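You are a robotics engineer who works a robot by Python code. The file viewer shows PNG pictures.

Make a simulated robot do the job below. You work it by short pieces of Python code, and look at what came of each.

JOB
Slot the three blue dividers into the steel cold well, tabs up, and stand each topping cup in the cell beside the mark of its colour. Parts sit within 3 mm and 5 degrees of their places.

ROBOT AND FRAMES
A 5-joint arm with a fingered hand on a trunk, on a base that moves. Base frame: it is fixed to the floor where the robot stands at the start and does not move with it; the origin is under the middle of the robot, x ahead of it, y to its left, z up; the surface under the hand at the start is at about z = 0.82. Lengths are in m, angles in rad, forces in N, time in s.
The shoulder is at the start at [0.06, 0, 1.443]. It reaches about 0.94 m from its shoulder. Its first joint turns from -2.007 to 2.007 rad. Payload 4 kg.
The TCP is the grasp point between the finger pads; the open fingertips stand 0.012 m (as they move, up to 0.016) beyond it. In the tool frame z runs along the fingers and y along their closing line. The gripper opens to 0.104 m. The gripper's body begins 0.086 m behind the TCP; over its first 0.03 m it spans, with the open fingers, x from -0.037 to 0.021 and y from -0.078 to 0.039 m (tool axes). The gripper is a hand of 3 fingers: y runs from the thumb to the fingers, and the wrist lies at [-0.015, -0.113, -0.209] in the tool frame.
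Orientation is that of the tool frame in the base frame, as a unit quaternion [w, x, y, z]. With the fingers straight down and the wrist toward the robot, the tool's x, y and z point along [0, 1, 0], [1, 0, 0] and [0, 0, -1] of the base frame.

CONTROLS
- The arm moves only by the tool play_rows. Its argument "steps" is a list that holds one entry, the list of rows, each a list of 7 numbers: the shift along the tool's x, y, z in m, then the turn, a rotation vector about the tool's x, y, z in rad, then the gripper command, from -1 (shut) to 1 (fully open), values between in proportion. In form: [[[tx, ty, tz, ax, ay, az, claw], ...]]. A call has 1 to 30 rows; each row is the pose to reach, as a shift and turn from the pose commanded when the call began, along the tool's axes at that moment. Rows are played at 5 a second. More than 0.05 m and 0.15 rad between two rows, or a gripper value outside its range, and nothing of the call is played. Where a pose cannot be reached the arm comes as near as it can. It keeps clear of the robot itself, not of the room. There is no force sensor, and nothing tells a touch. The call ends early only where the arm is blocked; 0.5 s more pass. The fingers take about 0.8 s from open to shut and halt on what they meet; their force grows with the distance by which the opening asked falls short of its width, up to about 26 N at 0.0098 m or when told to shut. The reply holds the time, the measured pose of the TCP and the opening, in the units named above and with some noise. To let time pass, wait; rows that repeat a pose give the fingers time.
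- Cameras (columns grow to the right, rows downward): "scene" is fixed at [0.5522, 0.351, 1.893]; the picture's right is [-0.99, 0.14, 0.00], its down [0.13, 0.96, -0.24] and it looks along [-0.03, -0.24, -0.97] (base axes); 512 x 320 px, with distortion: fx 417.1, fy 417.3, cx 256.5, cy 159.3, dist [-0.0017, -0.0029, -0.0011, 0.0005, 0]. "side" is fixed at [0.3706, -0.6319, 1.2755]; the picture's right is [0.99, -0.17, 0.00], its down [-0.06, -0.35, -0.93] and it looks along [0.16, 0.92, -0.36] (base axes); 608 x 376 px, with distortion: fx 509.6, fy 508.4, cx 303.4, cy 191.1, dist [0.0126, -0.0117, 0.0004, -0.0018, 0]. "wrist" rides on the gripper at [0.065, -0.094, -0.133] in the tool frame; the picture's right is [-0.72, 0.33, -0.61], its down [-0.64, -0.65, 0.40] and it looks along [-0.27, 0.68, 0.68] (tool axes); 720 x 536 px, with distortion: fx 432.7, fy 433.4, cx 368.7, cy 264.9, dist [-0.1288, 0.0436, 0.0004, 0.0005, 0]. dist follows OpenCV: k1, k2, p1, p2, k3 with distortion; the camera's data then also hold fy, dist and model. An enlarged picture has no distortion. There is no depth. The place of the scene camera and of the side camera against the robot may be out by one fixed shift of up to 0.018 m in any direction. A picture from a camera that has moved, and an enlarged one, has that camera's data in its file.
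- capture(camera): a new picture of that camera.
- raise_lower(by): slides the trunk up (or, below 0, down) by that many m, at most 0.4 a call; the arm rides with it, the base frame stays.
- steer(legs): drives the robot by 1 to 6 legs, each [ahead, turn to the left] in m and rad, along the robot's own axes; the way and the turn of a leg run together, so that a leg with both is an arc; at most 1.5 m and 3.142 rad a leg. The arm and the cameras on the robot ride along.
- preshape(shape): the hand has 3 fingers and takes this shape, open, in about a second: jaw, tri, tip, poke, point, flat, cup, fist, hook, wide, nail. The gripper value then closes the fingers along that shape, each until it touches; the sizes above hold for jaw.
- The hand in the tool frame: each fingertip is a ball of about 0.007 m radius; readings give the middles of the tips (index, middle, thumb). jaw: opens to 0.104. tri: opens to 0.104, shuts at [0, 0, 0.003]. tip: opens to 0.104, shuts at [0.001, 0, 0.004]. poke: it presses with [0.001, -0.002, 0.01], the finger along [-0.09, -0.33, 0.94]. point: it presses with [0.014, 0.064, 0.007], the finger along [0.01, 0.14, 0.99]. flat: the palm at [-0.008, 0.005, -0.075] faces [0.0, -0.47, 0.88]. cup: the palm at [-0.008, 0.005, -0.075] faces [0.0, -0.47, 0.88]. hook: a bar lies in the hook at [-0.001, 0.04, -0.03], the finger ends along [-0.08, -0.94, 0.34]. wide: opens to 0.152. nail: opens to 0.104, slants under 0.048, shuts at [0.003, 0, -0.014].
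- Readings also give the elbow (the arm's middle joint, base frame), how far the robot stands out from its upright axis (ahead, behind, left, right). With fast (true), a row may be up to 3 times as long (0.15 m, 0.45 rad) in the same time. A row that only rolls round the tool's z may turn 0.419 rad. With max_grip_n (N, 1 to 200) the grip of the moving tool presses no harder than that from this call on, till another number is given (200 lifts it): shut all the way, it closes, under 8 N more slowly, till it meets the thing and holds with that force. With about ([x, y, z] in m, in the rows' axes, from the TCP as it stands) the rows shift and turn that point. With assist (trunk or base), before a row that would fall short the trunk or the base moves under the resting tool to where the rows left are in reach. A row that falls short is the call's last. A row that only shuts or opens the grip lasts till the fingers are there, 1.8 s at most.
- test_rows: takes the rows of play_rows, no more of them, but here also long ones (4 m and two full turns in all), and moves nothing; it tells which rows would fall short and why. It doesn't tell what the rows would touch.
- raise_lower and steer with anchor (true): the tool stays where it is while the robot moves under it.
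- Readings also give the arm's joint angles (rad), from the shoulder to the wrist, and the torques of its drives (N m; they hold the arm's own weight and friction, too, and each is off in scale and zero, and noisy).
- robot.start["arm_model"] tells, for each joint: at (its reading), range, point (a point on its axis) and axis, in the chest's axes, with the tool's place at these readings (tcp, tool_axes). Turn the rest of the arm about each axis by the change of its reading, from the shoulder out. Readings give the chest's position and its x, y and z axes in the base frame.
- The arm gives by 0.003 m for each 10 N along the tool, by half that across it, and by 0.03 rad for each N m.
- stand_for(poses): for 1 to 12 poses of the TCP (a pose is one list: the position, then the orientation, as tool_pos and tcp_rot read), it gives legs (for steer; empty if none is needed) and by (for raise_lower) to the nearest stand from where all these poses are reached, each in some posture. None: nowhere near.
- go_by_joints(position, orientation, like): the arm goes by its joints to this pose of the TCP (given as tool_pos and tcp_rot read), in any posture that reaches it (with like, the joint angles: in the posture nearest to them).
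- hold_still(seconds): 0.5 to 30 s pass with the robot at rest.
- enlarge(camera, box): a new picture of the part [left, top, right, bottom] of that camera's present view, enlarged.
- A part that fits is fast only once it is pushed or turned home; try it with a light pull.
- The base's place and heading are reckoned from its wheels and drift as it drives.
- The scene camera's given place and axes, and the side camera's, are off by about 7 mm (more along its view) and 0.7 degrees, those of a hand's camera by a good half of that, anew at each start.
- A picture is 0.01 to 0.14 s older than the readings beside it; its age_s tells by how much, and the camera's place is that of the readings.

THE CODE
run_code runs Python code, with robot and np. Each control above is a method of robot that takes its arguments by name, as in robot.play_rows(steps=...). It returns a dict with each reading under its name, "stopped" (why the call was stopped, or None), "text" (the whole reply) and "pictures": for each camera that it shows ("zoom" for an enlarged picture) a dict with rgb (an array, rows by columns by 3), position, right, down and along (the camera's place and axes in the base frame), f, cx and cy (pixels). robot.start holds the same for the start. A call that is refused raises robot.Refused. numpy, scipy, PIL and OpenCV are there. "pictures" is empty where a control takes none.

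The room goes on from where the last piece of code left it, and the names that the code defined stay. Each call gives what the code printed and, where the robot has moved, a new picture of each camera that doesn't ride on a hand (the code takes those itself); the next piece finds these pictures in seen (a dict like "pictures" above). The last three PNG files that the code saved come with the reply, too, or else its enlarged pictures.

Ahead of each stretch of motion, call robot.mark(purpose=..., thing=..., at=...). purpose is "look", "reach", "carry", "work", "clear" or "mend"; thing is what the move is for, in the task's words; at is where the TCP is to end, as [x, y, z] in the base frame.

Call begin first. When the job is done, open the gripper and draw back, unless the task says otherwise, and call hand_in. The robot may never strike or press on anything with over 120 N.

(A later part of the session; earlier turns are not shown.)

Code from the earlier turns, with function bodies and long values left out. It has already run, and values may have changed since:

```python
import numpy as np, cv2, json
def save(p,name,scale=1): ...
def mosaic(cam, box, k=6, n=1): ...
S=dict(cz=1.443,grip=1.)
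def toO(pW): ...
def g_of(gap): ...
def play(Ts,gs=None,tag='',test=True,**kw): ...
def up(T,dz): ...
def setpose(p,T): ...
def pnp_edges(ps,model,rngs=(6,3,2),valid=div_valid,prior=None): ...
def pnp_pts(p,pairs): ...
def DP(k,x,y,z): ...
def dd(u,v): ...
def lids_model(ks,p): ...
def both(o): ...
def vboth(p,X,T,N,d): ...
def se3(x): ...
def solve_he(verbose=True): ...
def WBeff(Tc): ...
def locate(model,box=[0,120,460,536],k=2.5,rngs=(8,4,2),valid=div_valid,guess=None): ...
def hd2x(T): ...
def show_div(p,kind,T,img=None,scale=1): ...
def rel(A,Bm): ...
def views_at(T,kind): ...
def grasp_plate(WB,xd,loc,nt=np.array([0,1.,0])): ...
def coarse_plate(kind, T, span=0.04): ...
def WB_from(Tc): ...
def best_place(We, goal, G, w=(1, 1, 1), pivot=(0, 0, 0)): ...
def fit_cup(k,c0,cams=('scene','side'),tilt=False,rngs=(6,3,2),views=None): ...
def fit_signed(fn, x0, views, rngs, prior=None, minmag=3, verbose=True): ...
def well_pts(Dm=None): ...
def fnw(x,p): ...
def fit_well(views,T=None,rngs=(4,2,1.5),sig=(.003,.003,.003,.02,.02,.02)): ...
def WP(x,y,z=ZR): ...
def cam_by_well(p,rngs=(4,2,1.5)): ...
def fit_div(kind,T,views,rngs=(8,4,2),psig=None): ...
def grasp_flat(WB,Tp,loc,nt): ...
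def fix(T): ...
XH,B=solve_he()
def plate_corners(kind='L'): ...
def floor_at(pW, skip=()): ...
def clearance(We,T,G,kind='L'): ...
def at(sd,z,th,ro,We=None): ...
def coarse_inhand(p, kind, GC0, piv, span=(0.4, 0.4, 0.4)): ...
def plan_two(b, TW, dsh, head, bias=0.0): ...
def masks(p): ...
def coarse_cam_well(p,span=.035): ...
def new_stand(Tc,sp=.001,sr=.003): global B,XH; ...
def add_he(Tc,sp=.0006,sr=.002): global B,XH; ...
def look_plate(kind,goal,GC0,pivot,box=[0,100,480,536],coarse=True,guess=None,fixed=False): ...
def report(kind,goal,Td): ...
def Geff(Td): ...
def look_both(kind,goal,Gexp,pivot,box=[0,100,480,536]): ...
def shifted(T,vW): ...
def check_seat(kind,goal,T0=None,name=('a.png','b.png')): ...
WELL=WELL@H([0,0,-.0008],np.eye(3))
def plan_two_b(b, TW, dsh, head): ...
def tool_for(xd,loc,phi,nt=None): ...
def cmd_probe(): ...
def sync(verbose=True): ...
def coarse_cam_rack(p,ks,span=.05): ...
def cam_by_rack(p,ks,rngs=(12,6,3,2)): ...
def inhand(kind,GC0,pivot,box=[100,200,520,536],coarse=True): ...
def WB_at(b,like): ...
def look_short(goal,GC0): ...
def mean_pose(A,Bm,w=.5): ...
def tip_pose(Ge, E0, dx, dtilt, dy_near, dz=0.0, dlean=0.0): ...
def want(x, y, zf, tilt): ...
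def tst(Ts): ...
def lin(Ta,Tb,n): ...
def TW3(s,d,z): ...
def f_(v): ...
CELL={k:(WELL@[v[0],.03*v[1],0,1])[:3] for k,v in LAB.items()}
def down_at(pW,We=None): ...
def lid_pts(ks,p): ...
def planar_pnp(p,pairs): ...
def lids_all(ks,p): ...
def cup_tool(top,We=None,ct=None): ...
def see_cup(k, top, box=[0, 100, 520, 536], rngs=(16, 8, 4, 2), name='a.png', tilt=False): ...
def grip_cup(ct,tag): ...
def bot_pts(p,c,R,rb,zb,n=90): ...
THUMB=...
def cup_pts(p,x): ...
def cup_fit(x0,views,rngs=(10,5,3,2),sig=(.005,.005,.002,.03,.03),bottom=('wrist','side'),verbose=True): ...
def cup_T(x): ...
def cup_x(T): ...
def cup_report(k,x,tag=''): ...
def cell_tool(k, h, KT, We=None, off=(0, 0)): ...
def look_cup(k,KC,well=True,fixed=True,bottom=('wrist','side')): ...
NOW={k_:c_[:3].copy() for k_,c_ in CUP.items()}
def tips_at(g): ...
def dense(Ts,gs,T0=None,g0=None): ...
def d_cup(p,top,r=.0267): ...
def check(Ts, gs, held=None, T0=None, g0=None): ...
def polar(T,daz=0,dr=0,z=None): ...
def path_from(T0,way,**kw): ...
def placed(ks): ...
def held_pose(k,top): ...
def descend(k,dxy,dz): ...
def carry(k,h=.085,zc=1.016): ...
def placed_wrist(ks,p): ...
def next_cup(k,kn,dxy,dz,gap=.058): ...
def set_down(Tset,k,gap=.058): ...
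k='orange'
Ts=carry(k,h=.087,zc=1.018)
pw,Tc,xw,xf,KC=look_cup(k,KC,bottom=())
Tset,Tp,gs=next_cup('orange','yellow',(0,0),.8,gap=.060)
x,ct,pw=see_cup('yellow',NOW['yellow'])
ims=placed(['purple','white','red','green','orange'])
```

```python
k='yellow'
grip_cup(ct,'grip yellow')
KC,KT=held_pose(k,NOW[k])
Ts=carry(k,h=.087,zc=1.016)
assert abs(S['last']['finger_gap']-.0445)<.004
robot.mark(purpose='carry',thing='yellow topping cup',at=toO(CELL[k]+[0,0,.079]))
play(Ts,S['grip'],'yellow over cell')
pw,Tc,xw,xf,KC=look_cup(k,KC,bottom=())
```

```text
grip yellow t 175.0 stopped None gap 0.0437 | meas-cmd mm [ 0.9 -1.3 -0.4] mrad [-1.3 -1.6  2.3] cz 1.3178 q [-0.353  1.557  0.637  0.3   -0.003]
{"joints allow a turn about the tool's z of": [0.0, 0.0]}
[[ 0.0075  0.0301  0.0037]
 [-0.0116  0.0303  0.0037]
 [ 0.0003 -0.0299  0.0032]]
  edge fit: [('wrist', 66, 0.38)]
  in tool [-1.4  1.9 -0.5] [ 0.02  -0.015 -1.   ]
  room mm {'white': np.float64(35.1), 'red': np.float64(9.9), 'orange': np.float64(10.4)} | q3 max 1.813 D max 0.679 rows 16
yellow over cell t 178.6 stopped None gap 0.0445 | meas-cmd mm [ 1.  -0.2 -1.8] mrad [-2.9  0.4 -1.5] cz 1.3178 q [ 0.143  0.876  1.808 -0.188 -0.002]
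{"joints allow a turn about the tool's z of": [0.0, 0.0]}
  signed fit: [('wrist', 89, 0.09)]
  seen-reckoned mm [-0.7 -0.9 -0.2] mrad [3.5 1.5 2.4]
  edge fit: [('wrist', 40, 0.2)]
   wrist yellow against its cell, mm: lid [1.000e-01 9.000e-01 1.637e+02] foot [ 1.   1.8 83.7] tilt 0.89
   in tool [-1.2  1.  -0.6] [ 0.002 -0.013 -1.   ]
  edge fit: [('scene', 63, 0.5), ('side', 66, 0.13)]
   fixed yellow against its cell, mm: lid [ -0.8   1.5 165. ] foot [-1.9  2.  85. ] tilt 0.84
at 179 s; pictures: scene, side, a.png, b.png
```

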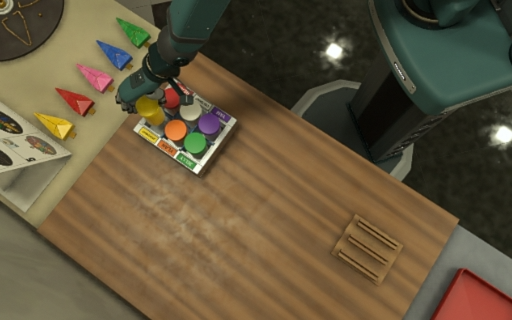

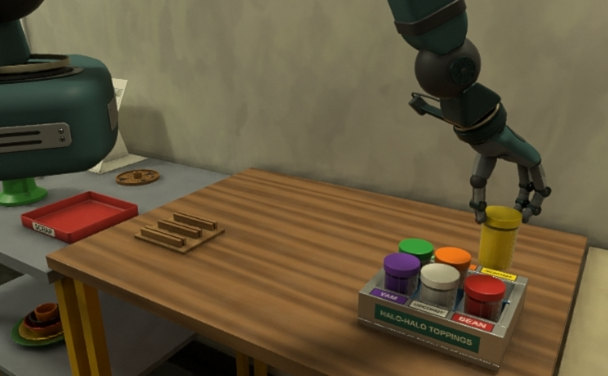

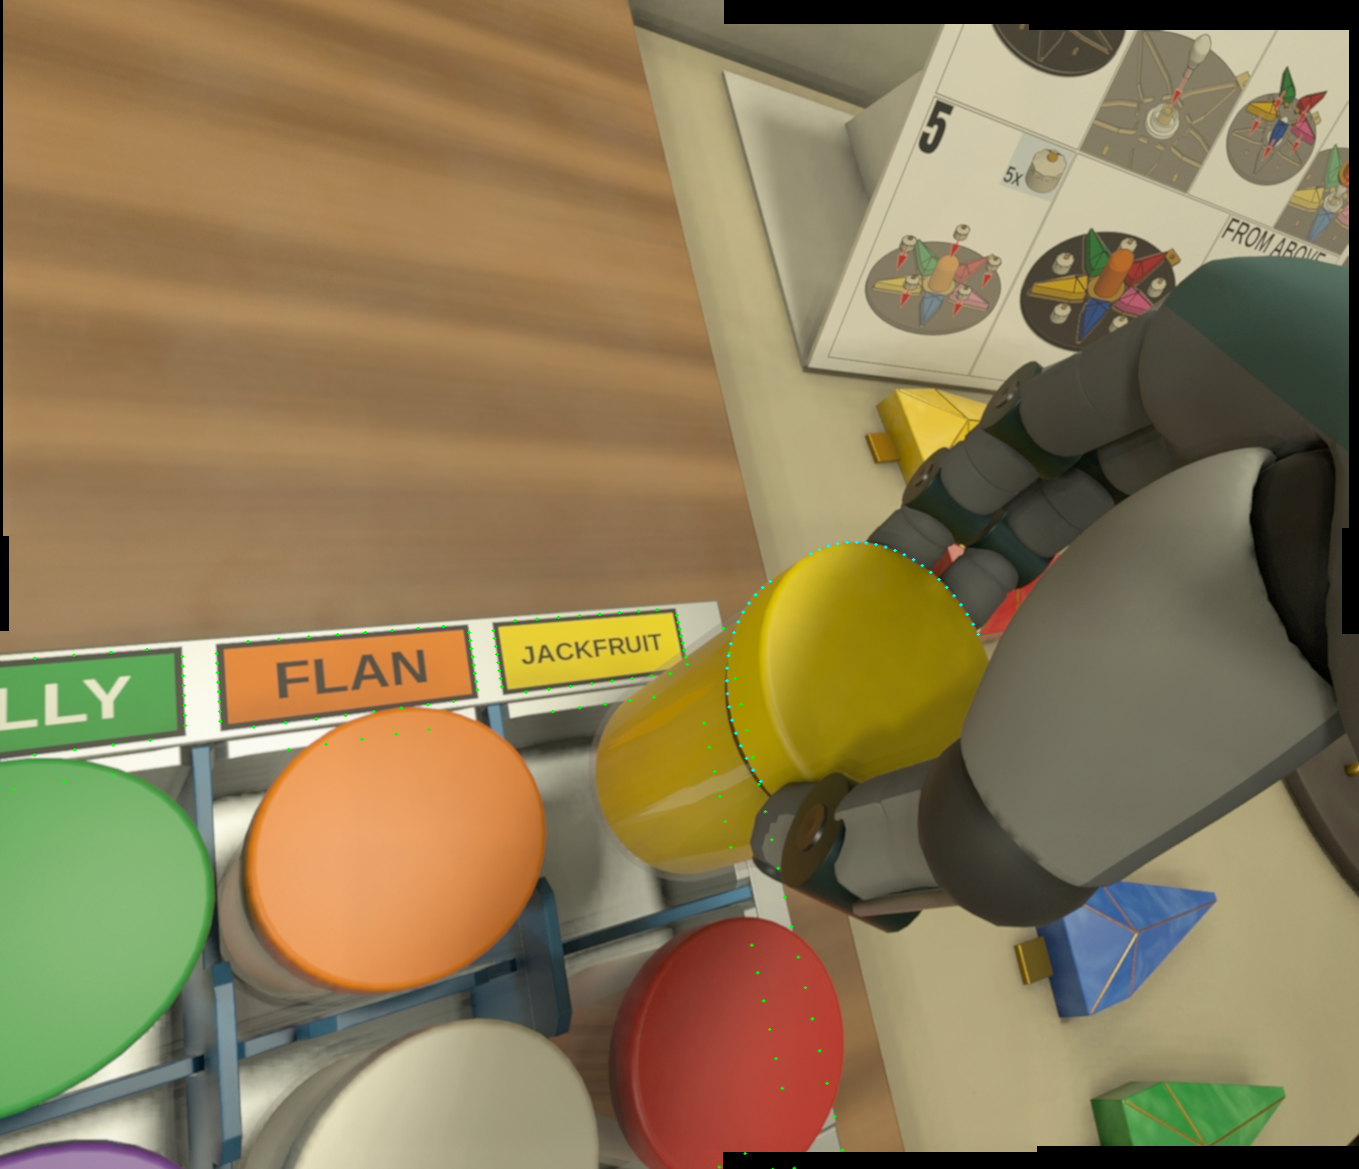

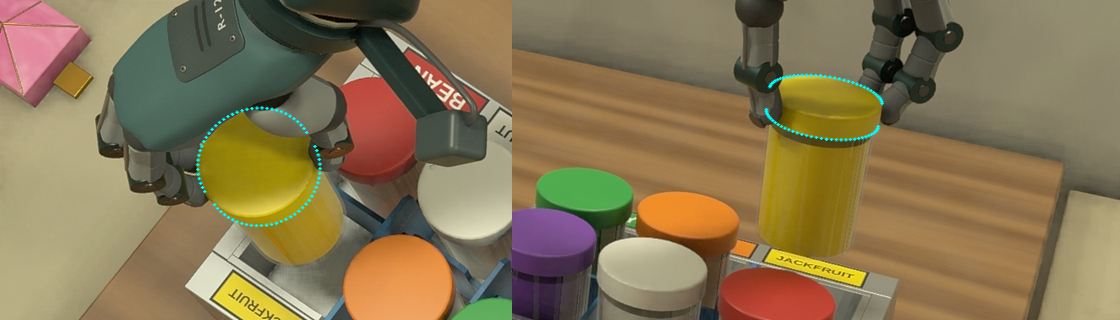

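```python
descend(k,(.6,-1.1),164.8-83.3)
pw,Tc,xw,xf,KC=look_cup(k,KC,bottom=())
```

```text
yellow down t 180.1 stopped None gap 0.0445 | meas-cmd mm [-1.5 -2.9  0.5] mrad [-3.   0.4 -0.5] cz 1.3178 q [ 0.147  1.08   1.709 -0.293 -0.005]
{"joints allow a turn about the tool's z of": [0.0, 0.0]}
  signed fit: [('wrist', 76, 0.06)]
  seen-reckoned mm [-0.4  1.5 -0.8] mrad [-2.7 -0.7  2. ]
  edge fit: [('wrist', 40, 0.3)]
   wrist yellow against its cell, mm: lid [ 1.7 -1.5 83.9] foot [ 2.4 -1.2  3.9] tilt 0.55
   in tool [-1.2  1.  -0.6] [-0.001 -0.009 -1.   ]
  edge fit: [('scene', 64, 0.43), ('side', 61, 0.33)]
   fixed yellow against its cell, mm: lid [ 1.1 -1.4 85.5] foot [-0.6 -2.2  5.5] tilt 1.29
at 180 s; pictures: scene, side, a.png, b.png
```

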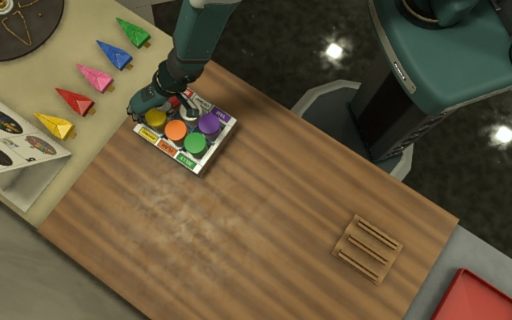

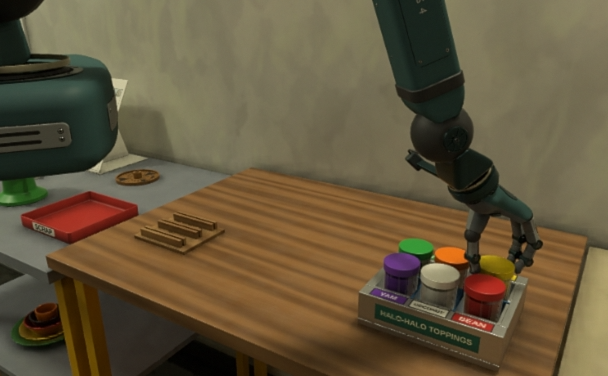

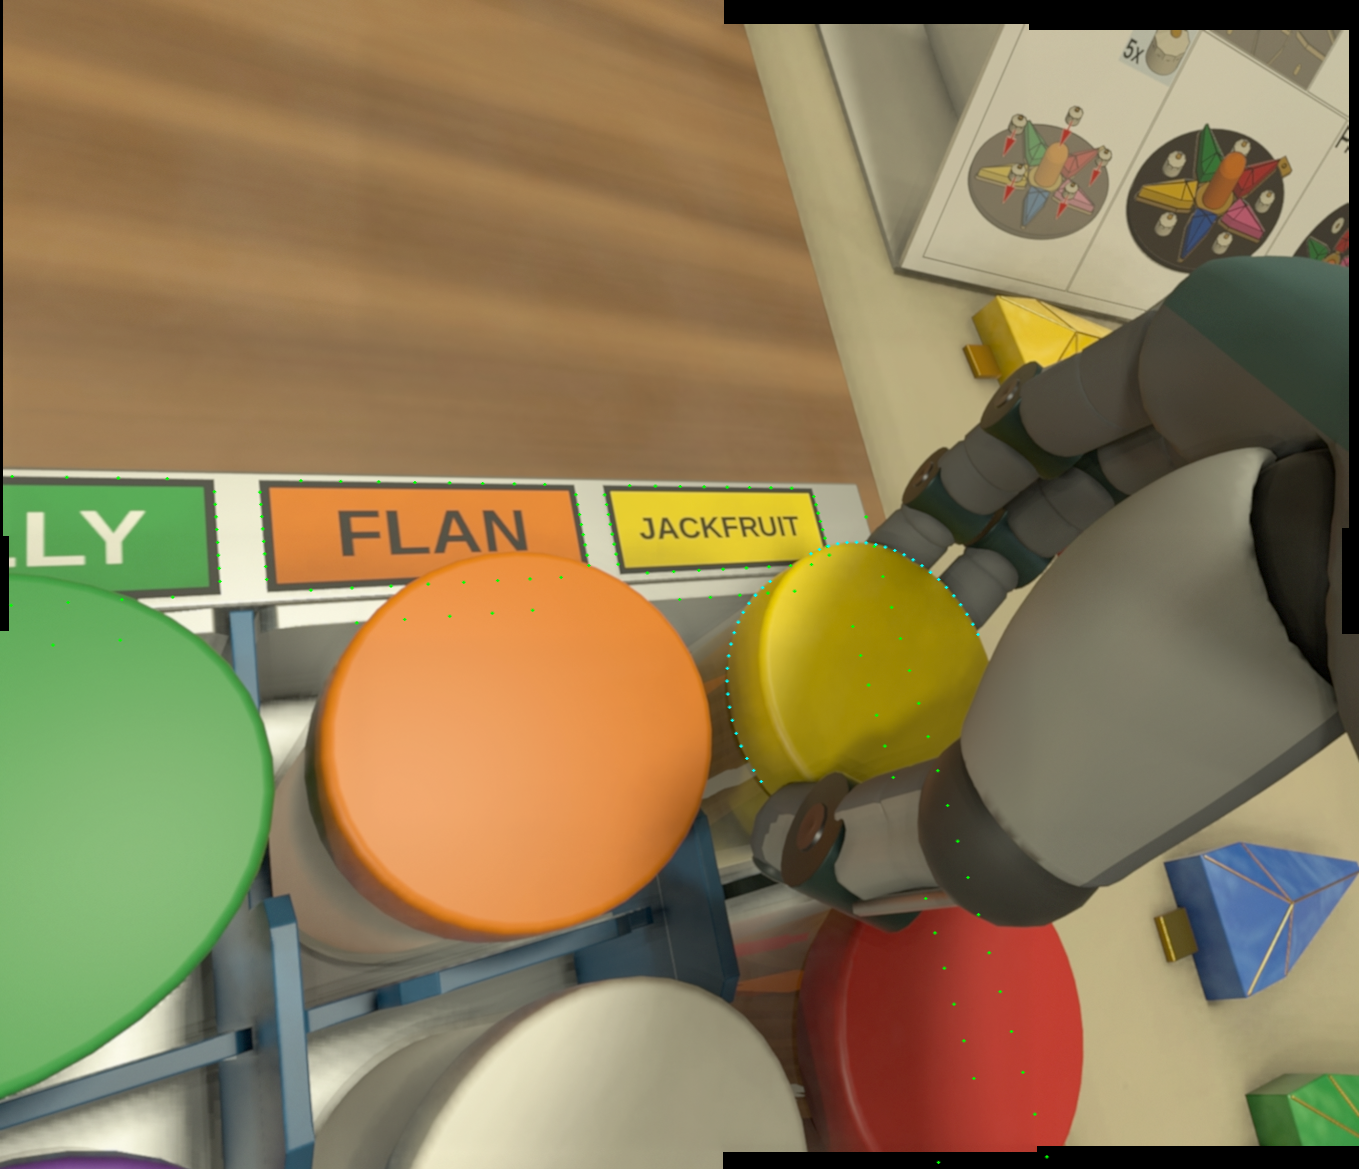

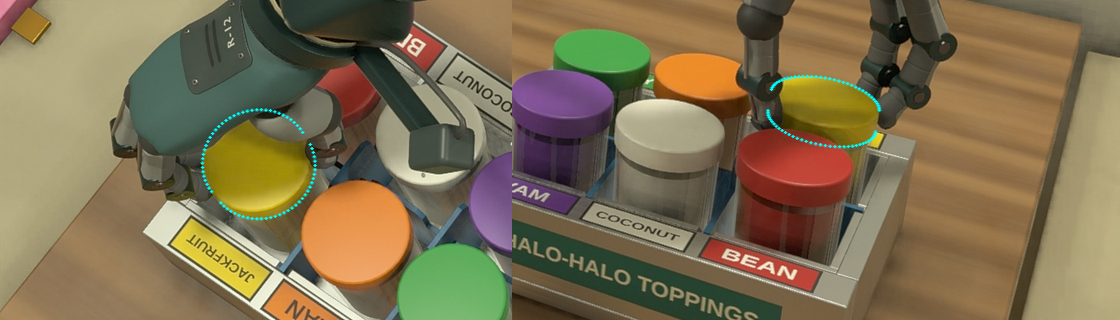

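```python
dv=WELL[:3,:3]@np.array([-.9,1.4,0])*1e-3
play([shifted(S['cmd'],dv+[0,0,-.001]),shifted(S['cmd'],dv+[0,0,-.0027])],S['grip'],'yellow on floor')
pw,Tc,xw,xf,KC=look_cup(k,KC,bottom=())
```

```text
yellow on floor t 181.0 stopped None gap 0.0445 | meas-cmd mm [ 0.2 -2.7 -1.2] mrad [-1.8 -1.2 -0.4] cz 1.3179 q [ 0.143  1.091  1.7   -0.293 -0.002]
{"joints allow a turn about the tool's z of": [0.0, 0.0]}
  signed fit: [('wrist', 75, 0.08)]
  seen-reckoned mm [-1.5  0.9  0.6] mrad [-4.   1.   0.6]
  edge fit: [('wrist', 37, 0.21)]
   wrist yellow against its cell, mm: lid [ 0.5  0.9 80.9] foot [1.3 1.  0.9] tilt 0.57
   in tool [-1.1  1.  -0.7] [ 0.003 -0.009 -1.   ]
  edge fit: [('scene', 64, 0.27), ('side', 58, 0.37)]
   fixed yellow against its cell, mm: lid [-0.   0.7 82.3] foot [-1.9 -0.8  2.3] tilt 1.69
at 181 s; pictures: scene, side, a.png, b.png
```

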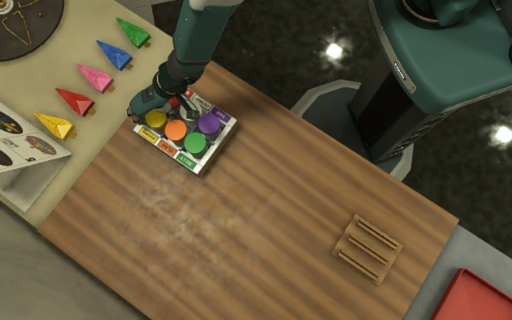

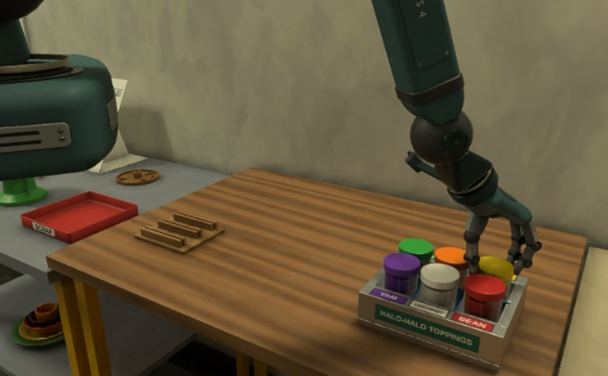

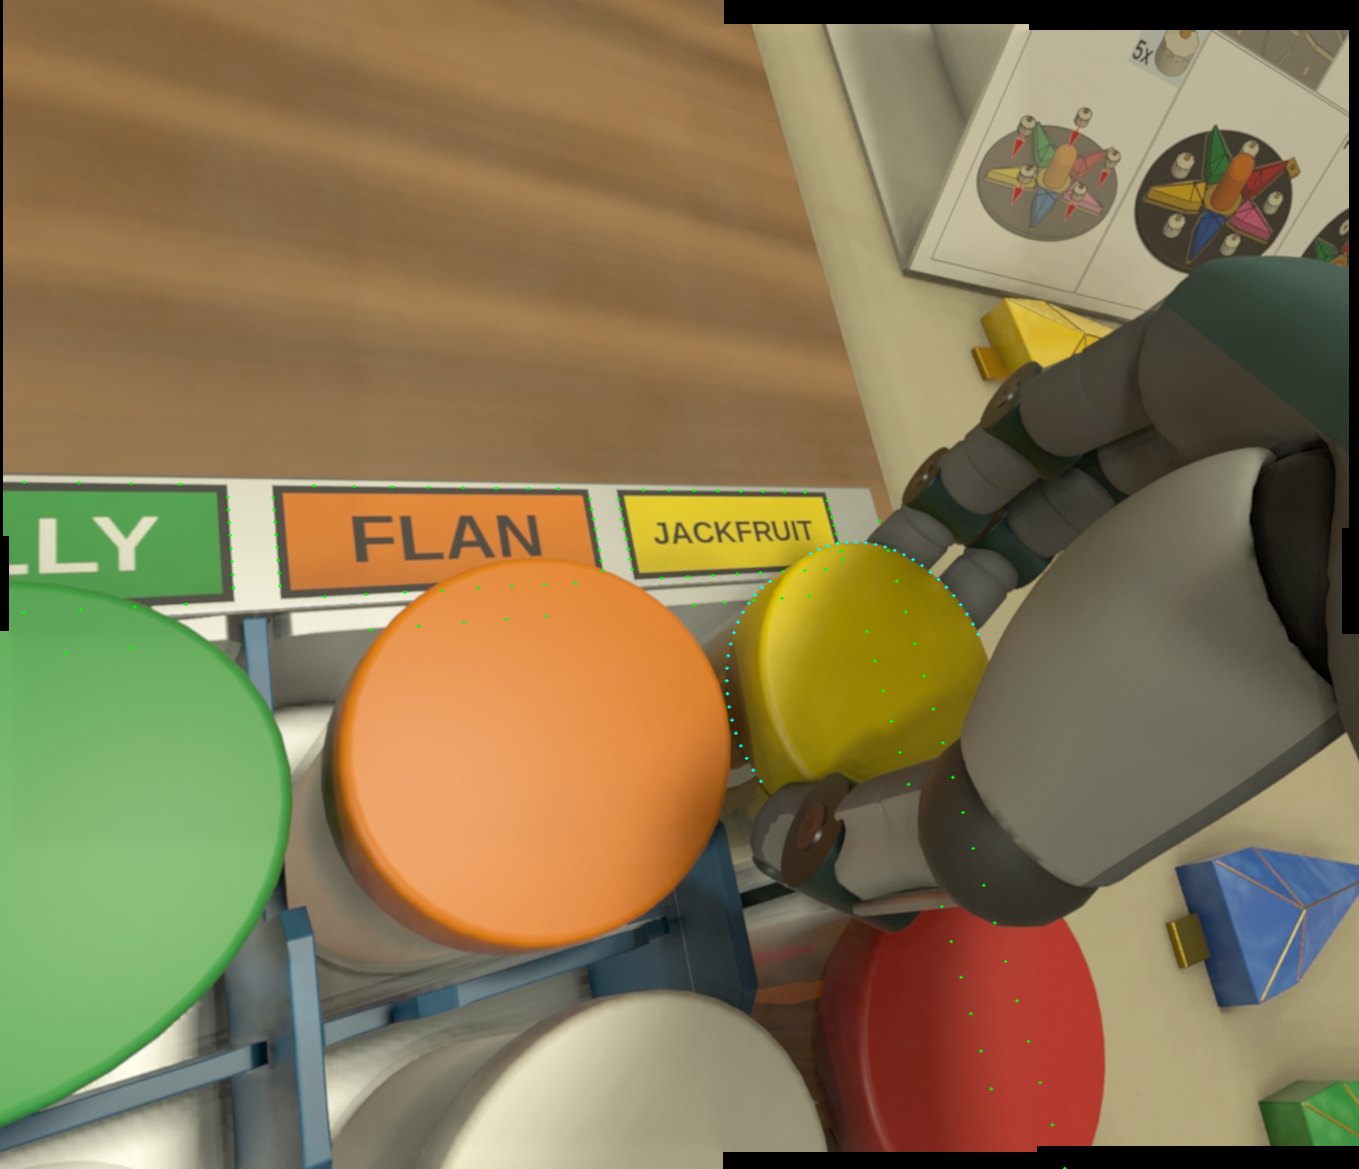

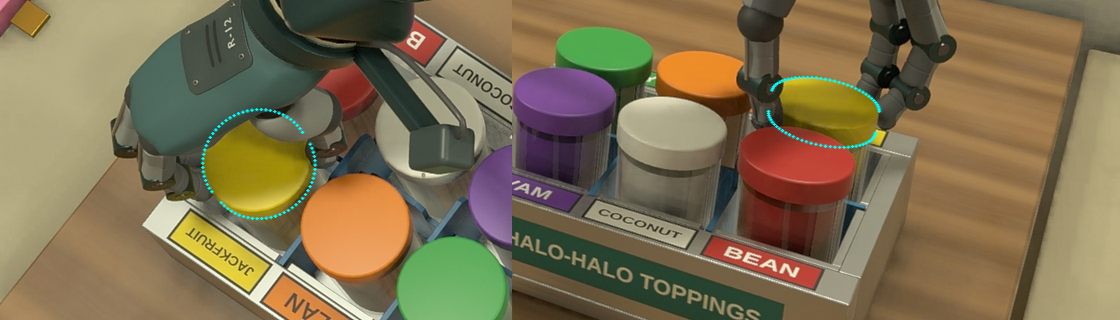

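```python
Tset=S['cmd'].copy();NOW['yellow']=CELL['yellow']+[0,0,.0815]
Tend=polar(Tset,0,-.17,1.04)
Tp=path_from(Tset,[up(Tset,.06),Tend],vmax=.04,acc=.012,round_=[(.025,.06)])
n=len(Tp);gs=list(g_of(.06)+(1-g_of(.06))*np.clip((np.arange(1,n+1)-3)/4,0,1))
check(Tp,gs,T0=Tset,g0=g_of(.06))
robot.mark(purpose='clear',thing='yellow topping cup',at=toO((S['WB']@Tend)[:3,3]))
play([Tset,Tset],[g_of(.050),g_of(.060)],'set yellow')
play(Tp,gs,'draw back')
ims=placed(['purple','white','red','green','orange','yellow']);save({'rgb':ims[0]},'b.png');save({'rgb':ims[1]},'c.png')
pw=mosaic('wrist',[0,0,560,536],k=2.5);setpose(pw,S['WB']@S['meas']@XH);Tc=cam_by_well(pw,rngs=(16,8,4,2,1.5));save(pw,'a.png')
```

```text
room mm {'white': np.float64(15.9), 'red': np.float64(11.4), 'orange': np.float64(8.1), 'yellow': np.float64(3.5)} | q3 max 2.429 D max 0.509 rows 9
set yellow t 182.1 stopped None gap 0.06 | meas-cmd mm [ 0.2 -2.7 -1.1] mrad [-1.8 -1.2 -0.4] cz 1.3178 q [ 0.143  1.089  1.7   -0.293 -0.002]
{"joints allow a turn about the tool's z of": [0.0, 0.0]}
draw back t 184.3 stopped None gap 0.0978 | meas-cmd mm [ 0.6 -1.5 -0.1] mrad [-2.9  0.4  2.8] cz 1.3178 q [ 1.540e-01  5.310e-01  2.429e+00 -4.640e-01 -2.000e-03]
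{"joints allow a turn about the tool's z of": [0.0, 0.0]}
  signed fit: [('scene', 257, 0.18), ('side', 166, 0.21)]
  well mm [0.47 0.55 0.29] deg [ 0.22 -0.03 -0.02]
   placed purple against its cell, mm: lid [-0.   0.2 81.6] foot [0.1 0.2 1.6] tilt 0.06
   placed white against its cell, mm: lid [-0.7 -2.  81.7] foot [-0.6 -2.   1.7] tilt 0.06
   placed red against its cell, mm: lid [ 1.1  0.3 81.6] foot [1.2 0.3 1.6] tilt 0.09
   placed green against its cell, mm: lid [-0.  -0.6 81.4] foot [ 0.1 -0.6  1.4] tilt 0.07
   placed orange against its cell, mm: lid [-1.3 -0.1 81.5] foot [-1.2 -0.2  1.5] tilt 0.06
   placed yellow against its cell, mm: lid [-0.3  1.  81.4] foot [-0.2  1.   1.4] tilt 0.06
  signed fit: [('wrist', 201, 0.13)]
  seen-reckoned mm [-1.1  0.3  0.2] mrad [ 0.   3.2 -1.6]
at 194 s; pictures: scene, side, b.png, c.png, a.png
```

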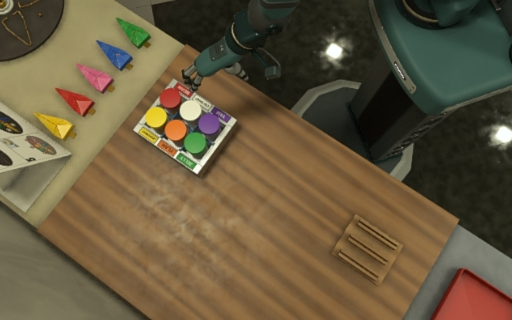

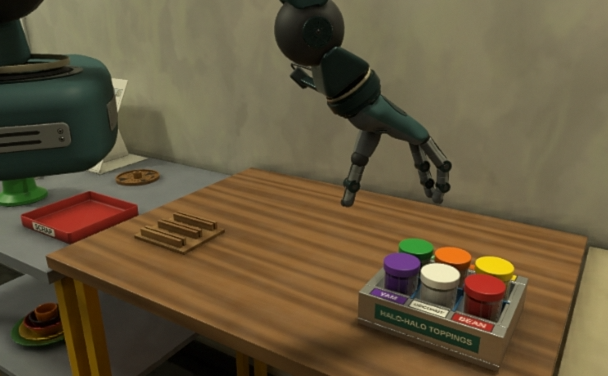

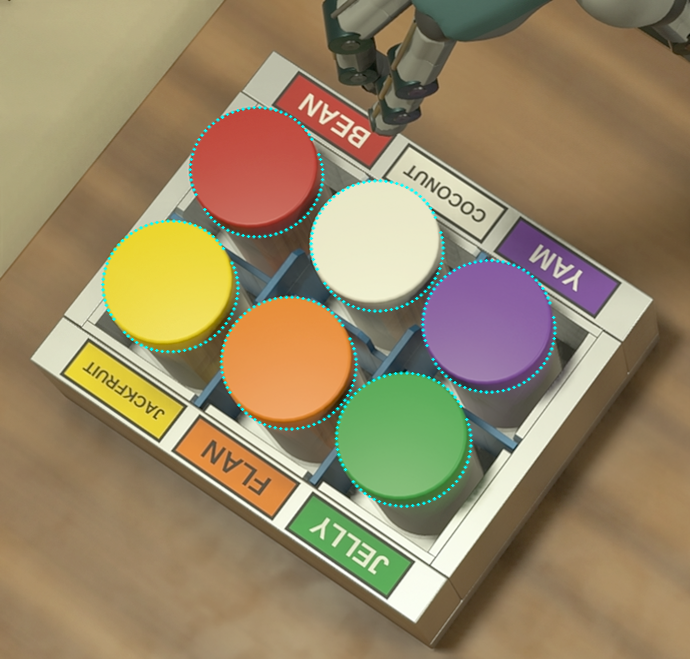

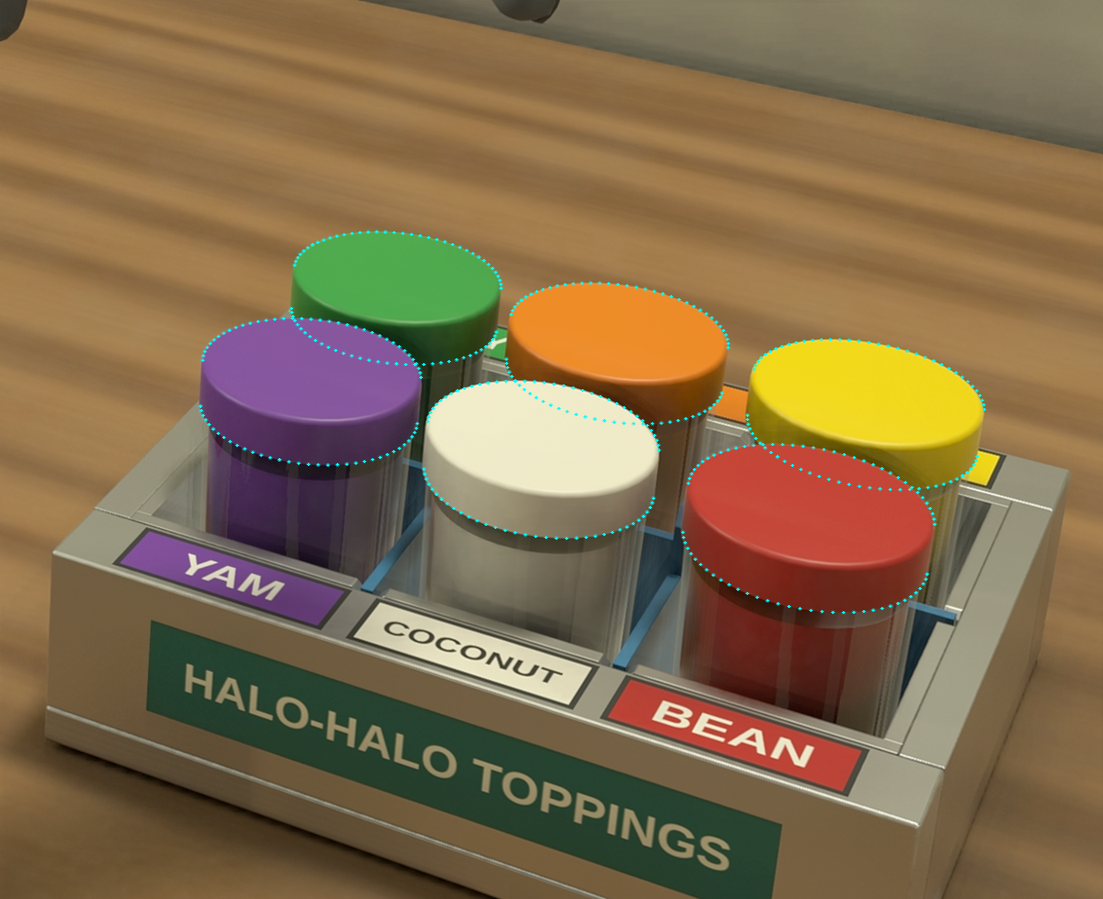

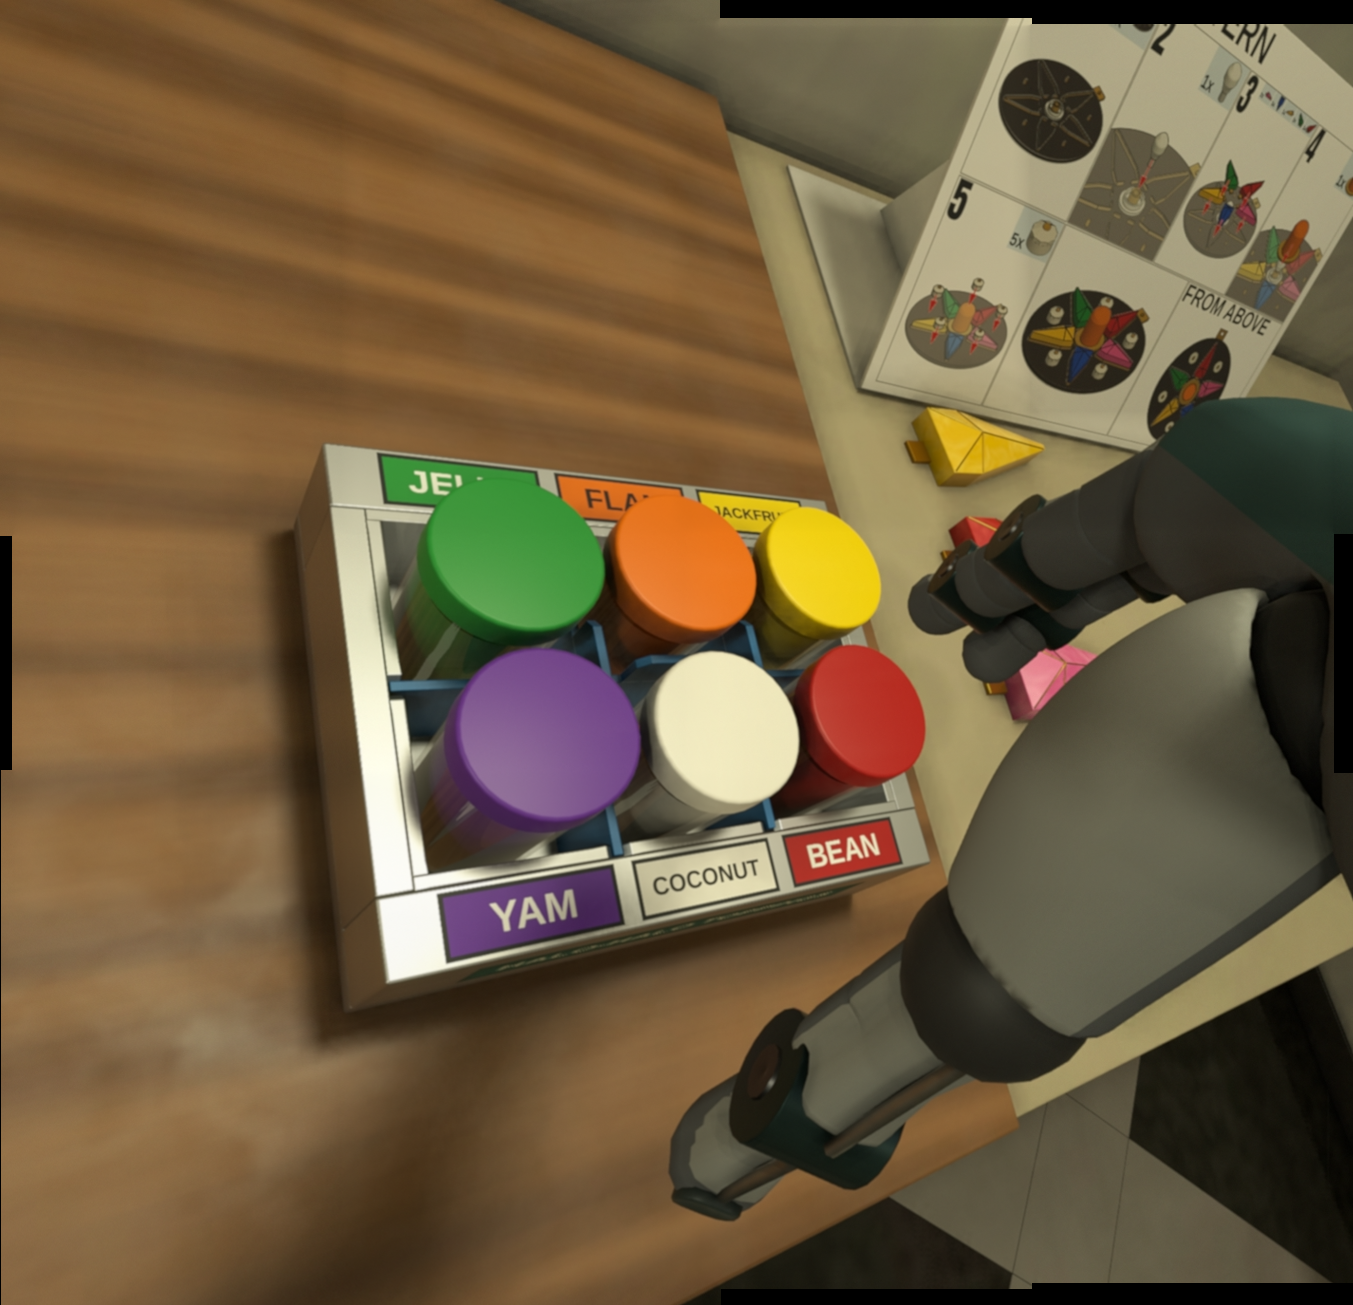

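```python
sc_=mosaic('scene',[128,70,243,180]);si_=mosaic('side',[350,200,534,350])
THUMB_=THUMB;THUMB=np.array([[5,5],[5,6],[6,6]],np.float32)
for k_ in NOW:
    x,_=cup_fit(np.r_[NOW[k_],0,0],[sc_,si_,pw],rngs=(6,3,2),sig=(.004,.004,.003,.1,.1),bottom=(),verbose=False);cup_report(k_,x,'3 views')
THUMB=THUMB_
now={c:robot.capture(camera=c)['pictures'][c]['rgb'] for c in('scene','side')}
for c,nm in(('scene','a.png'),('side','b.png')):
    save({'rgb':cv2.resize(np.concatenate([np.asarray(robot.start['pictures'][c]['rgb']),np.asarray(now[c])],0),None,fx=1.6,fy=1.6,interpolation=cv2.INTER_CUBIC)},nm)
```

```text
3 views white against its cell, mm: lid [-0.4 -2.  81.9] foot [-0.4 -1.9  1.9] tilt 0.06
   3 views green against its cell, mm: lid [ 0.3 -0.6 81.5] foot [0.3 0.3 1.6] tilt 0.65
   3 views red against its cell, mm: lid [ 1.4  0.3 81.8] foot [1.4 0.3 1.8] tilt 0.04
   3 views orange against its cell, mm: lid [-1.  -0.2 81.8] foot [-0.9  0.1  1.8] tilt 0.2
   3 views yellow against its cell, mm: lid [ 0.1  0.9 81.6] foot [-0.3  2.   1.6] tilt 0.82
   3 views purple against its cell, mm: lid [ 0.3  0.3 81.8] foot [0.2 0.3 1.8] tilt 0.07
at 203 s; pictures: a.png, b.png
```

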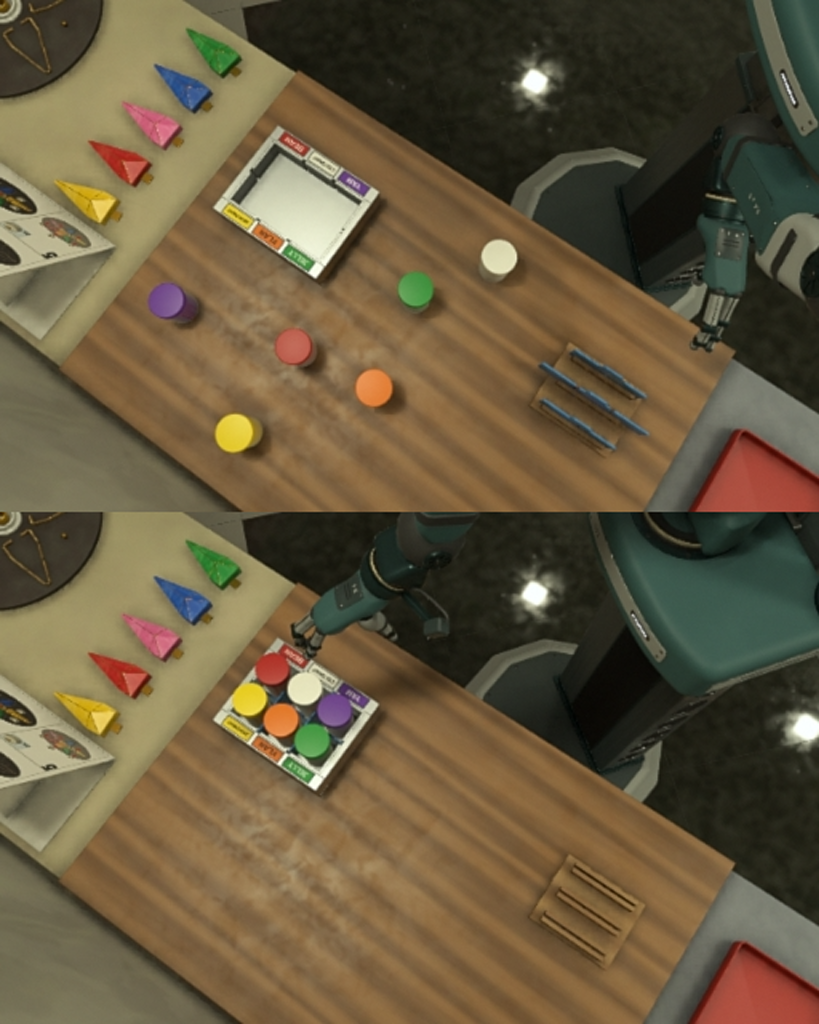

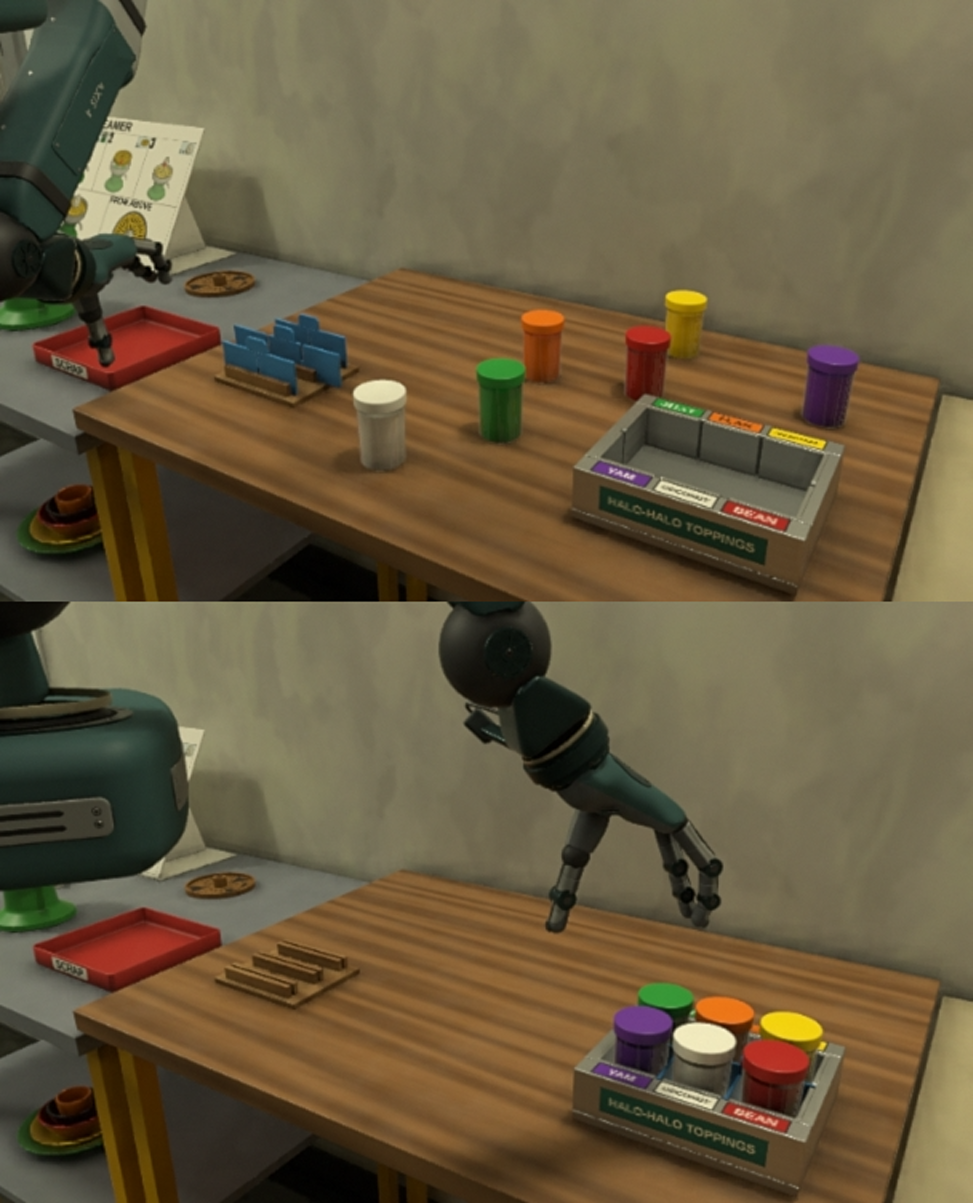

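Request:
hand_in()

```text
Handed in.
```

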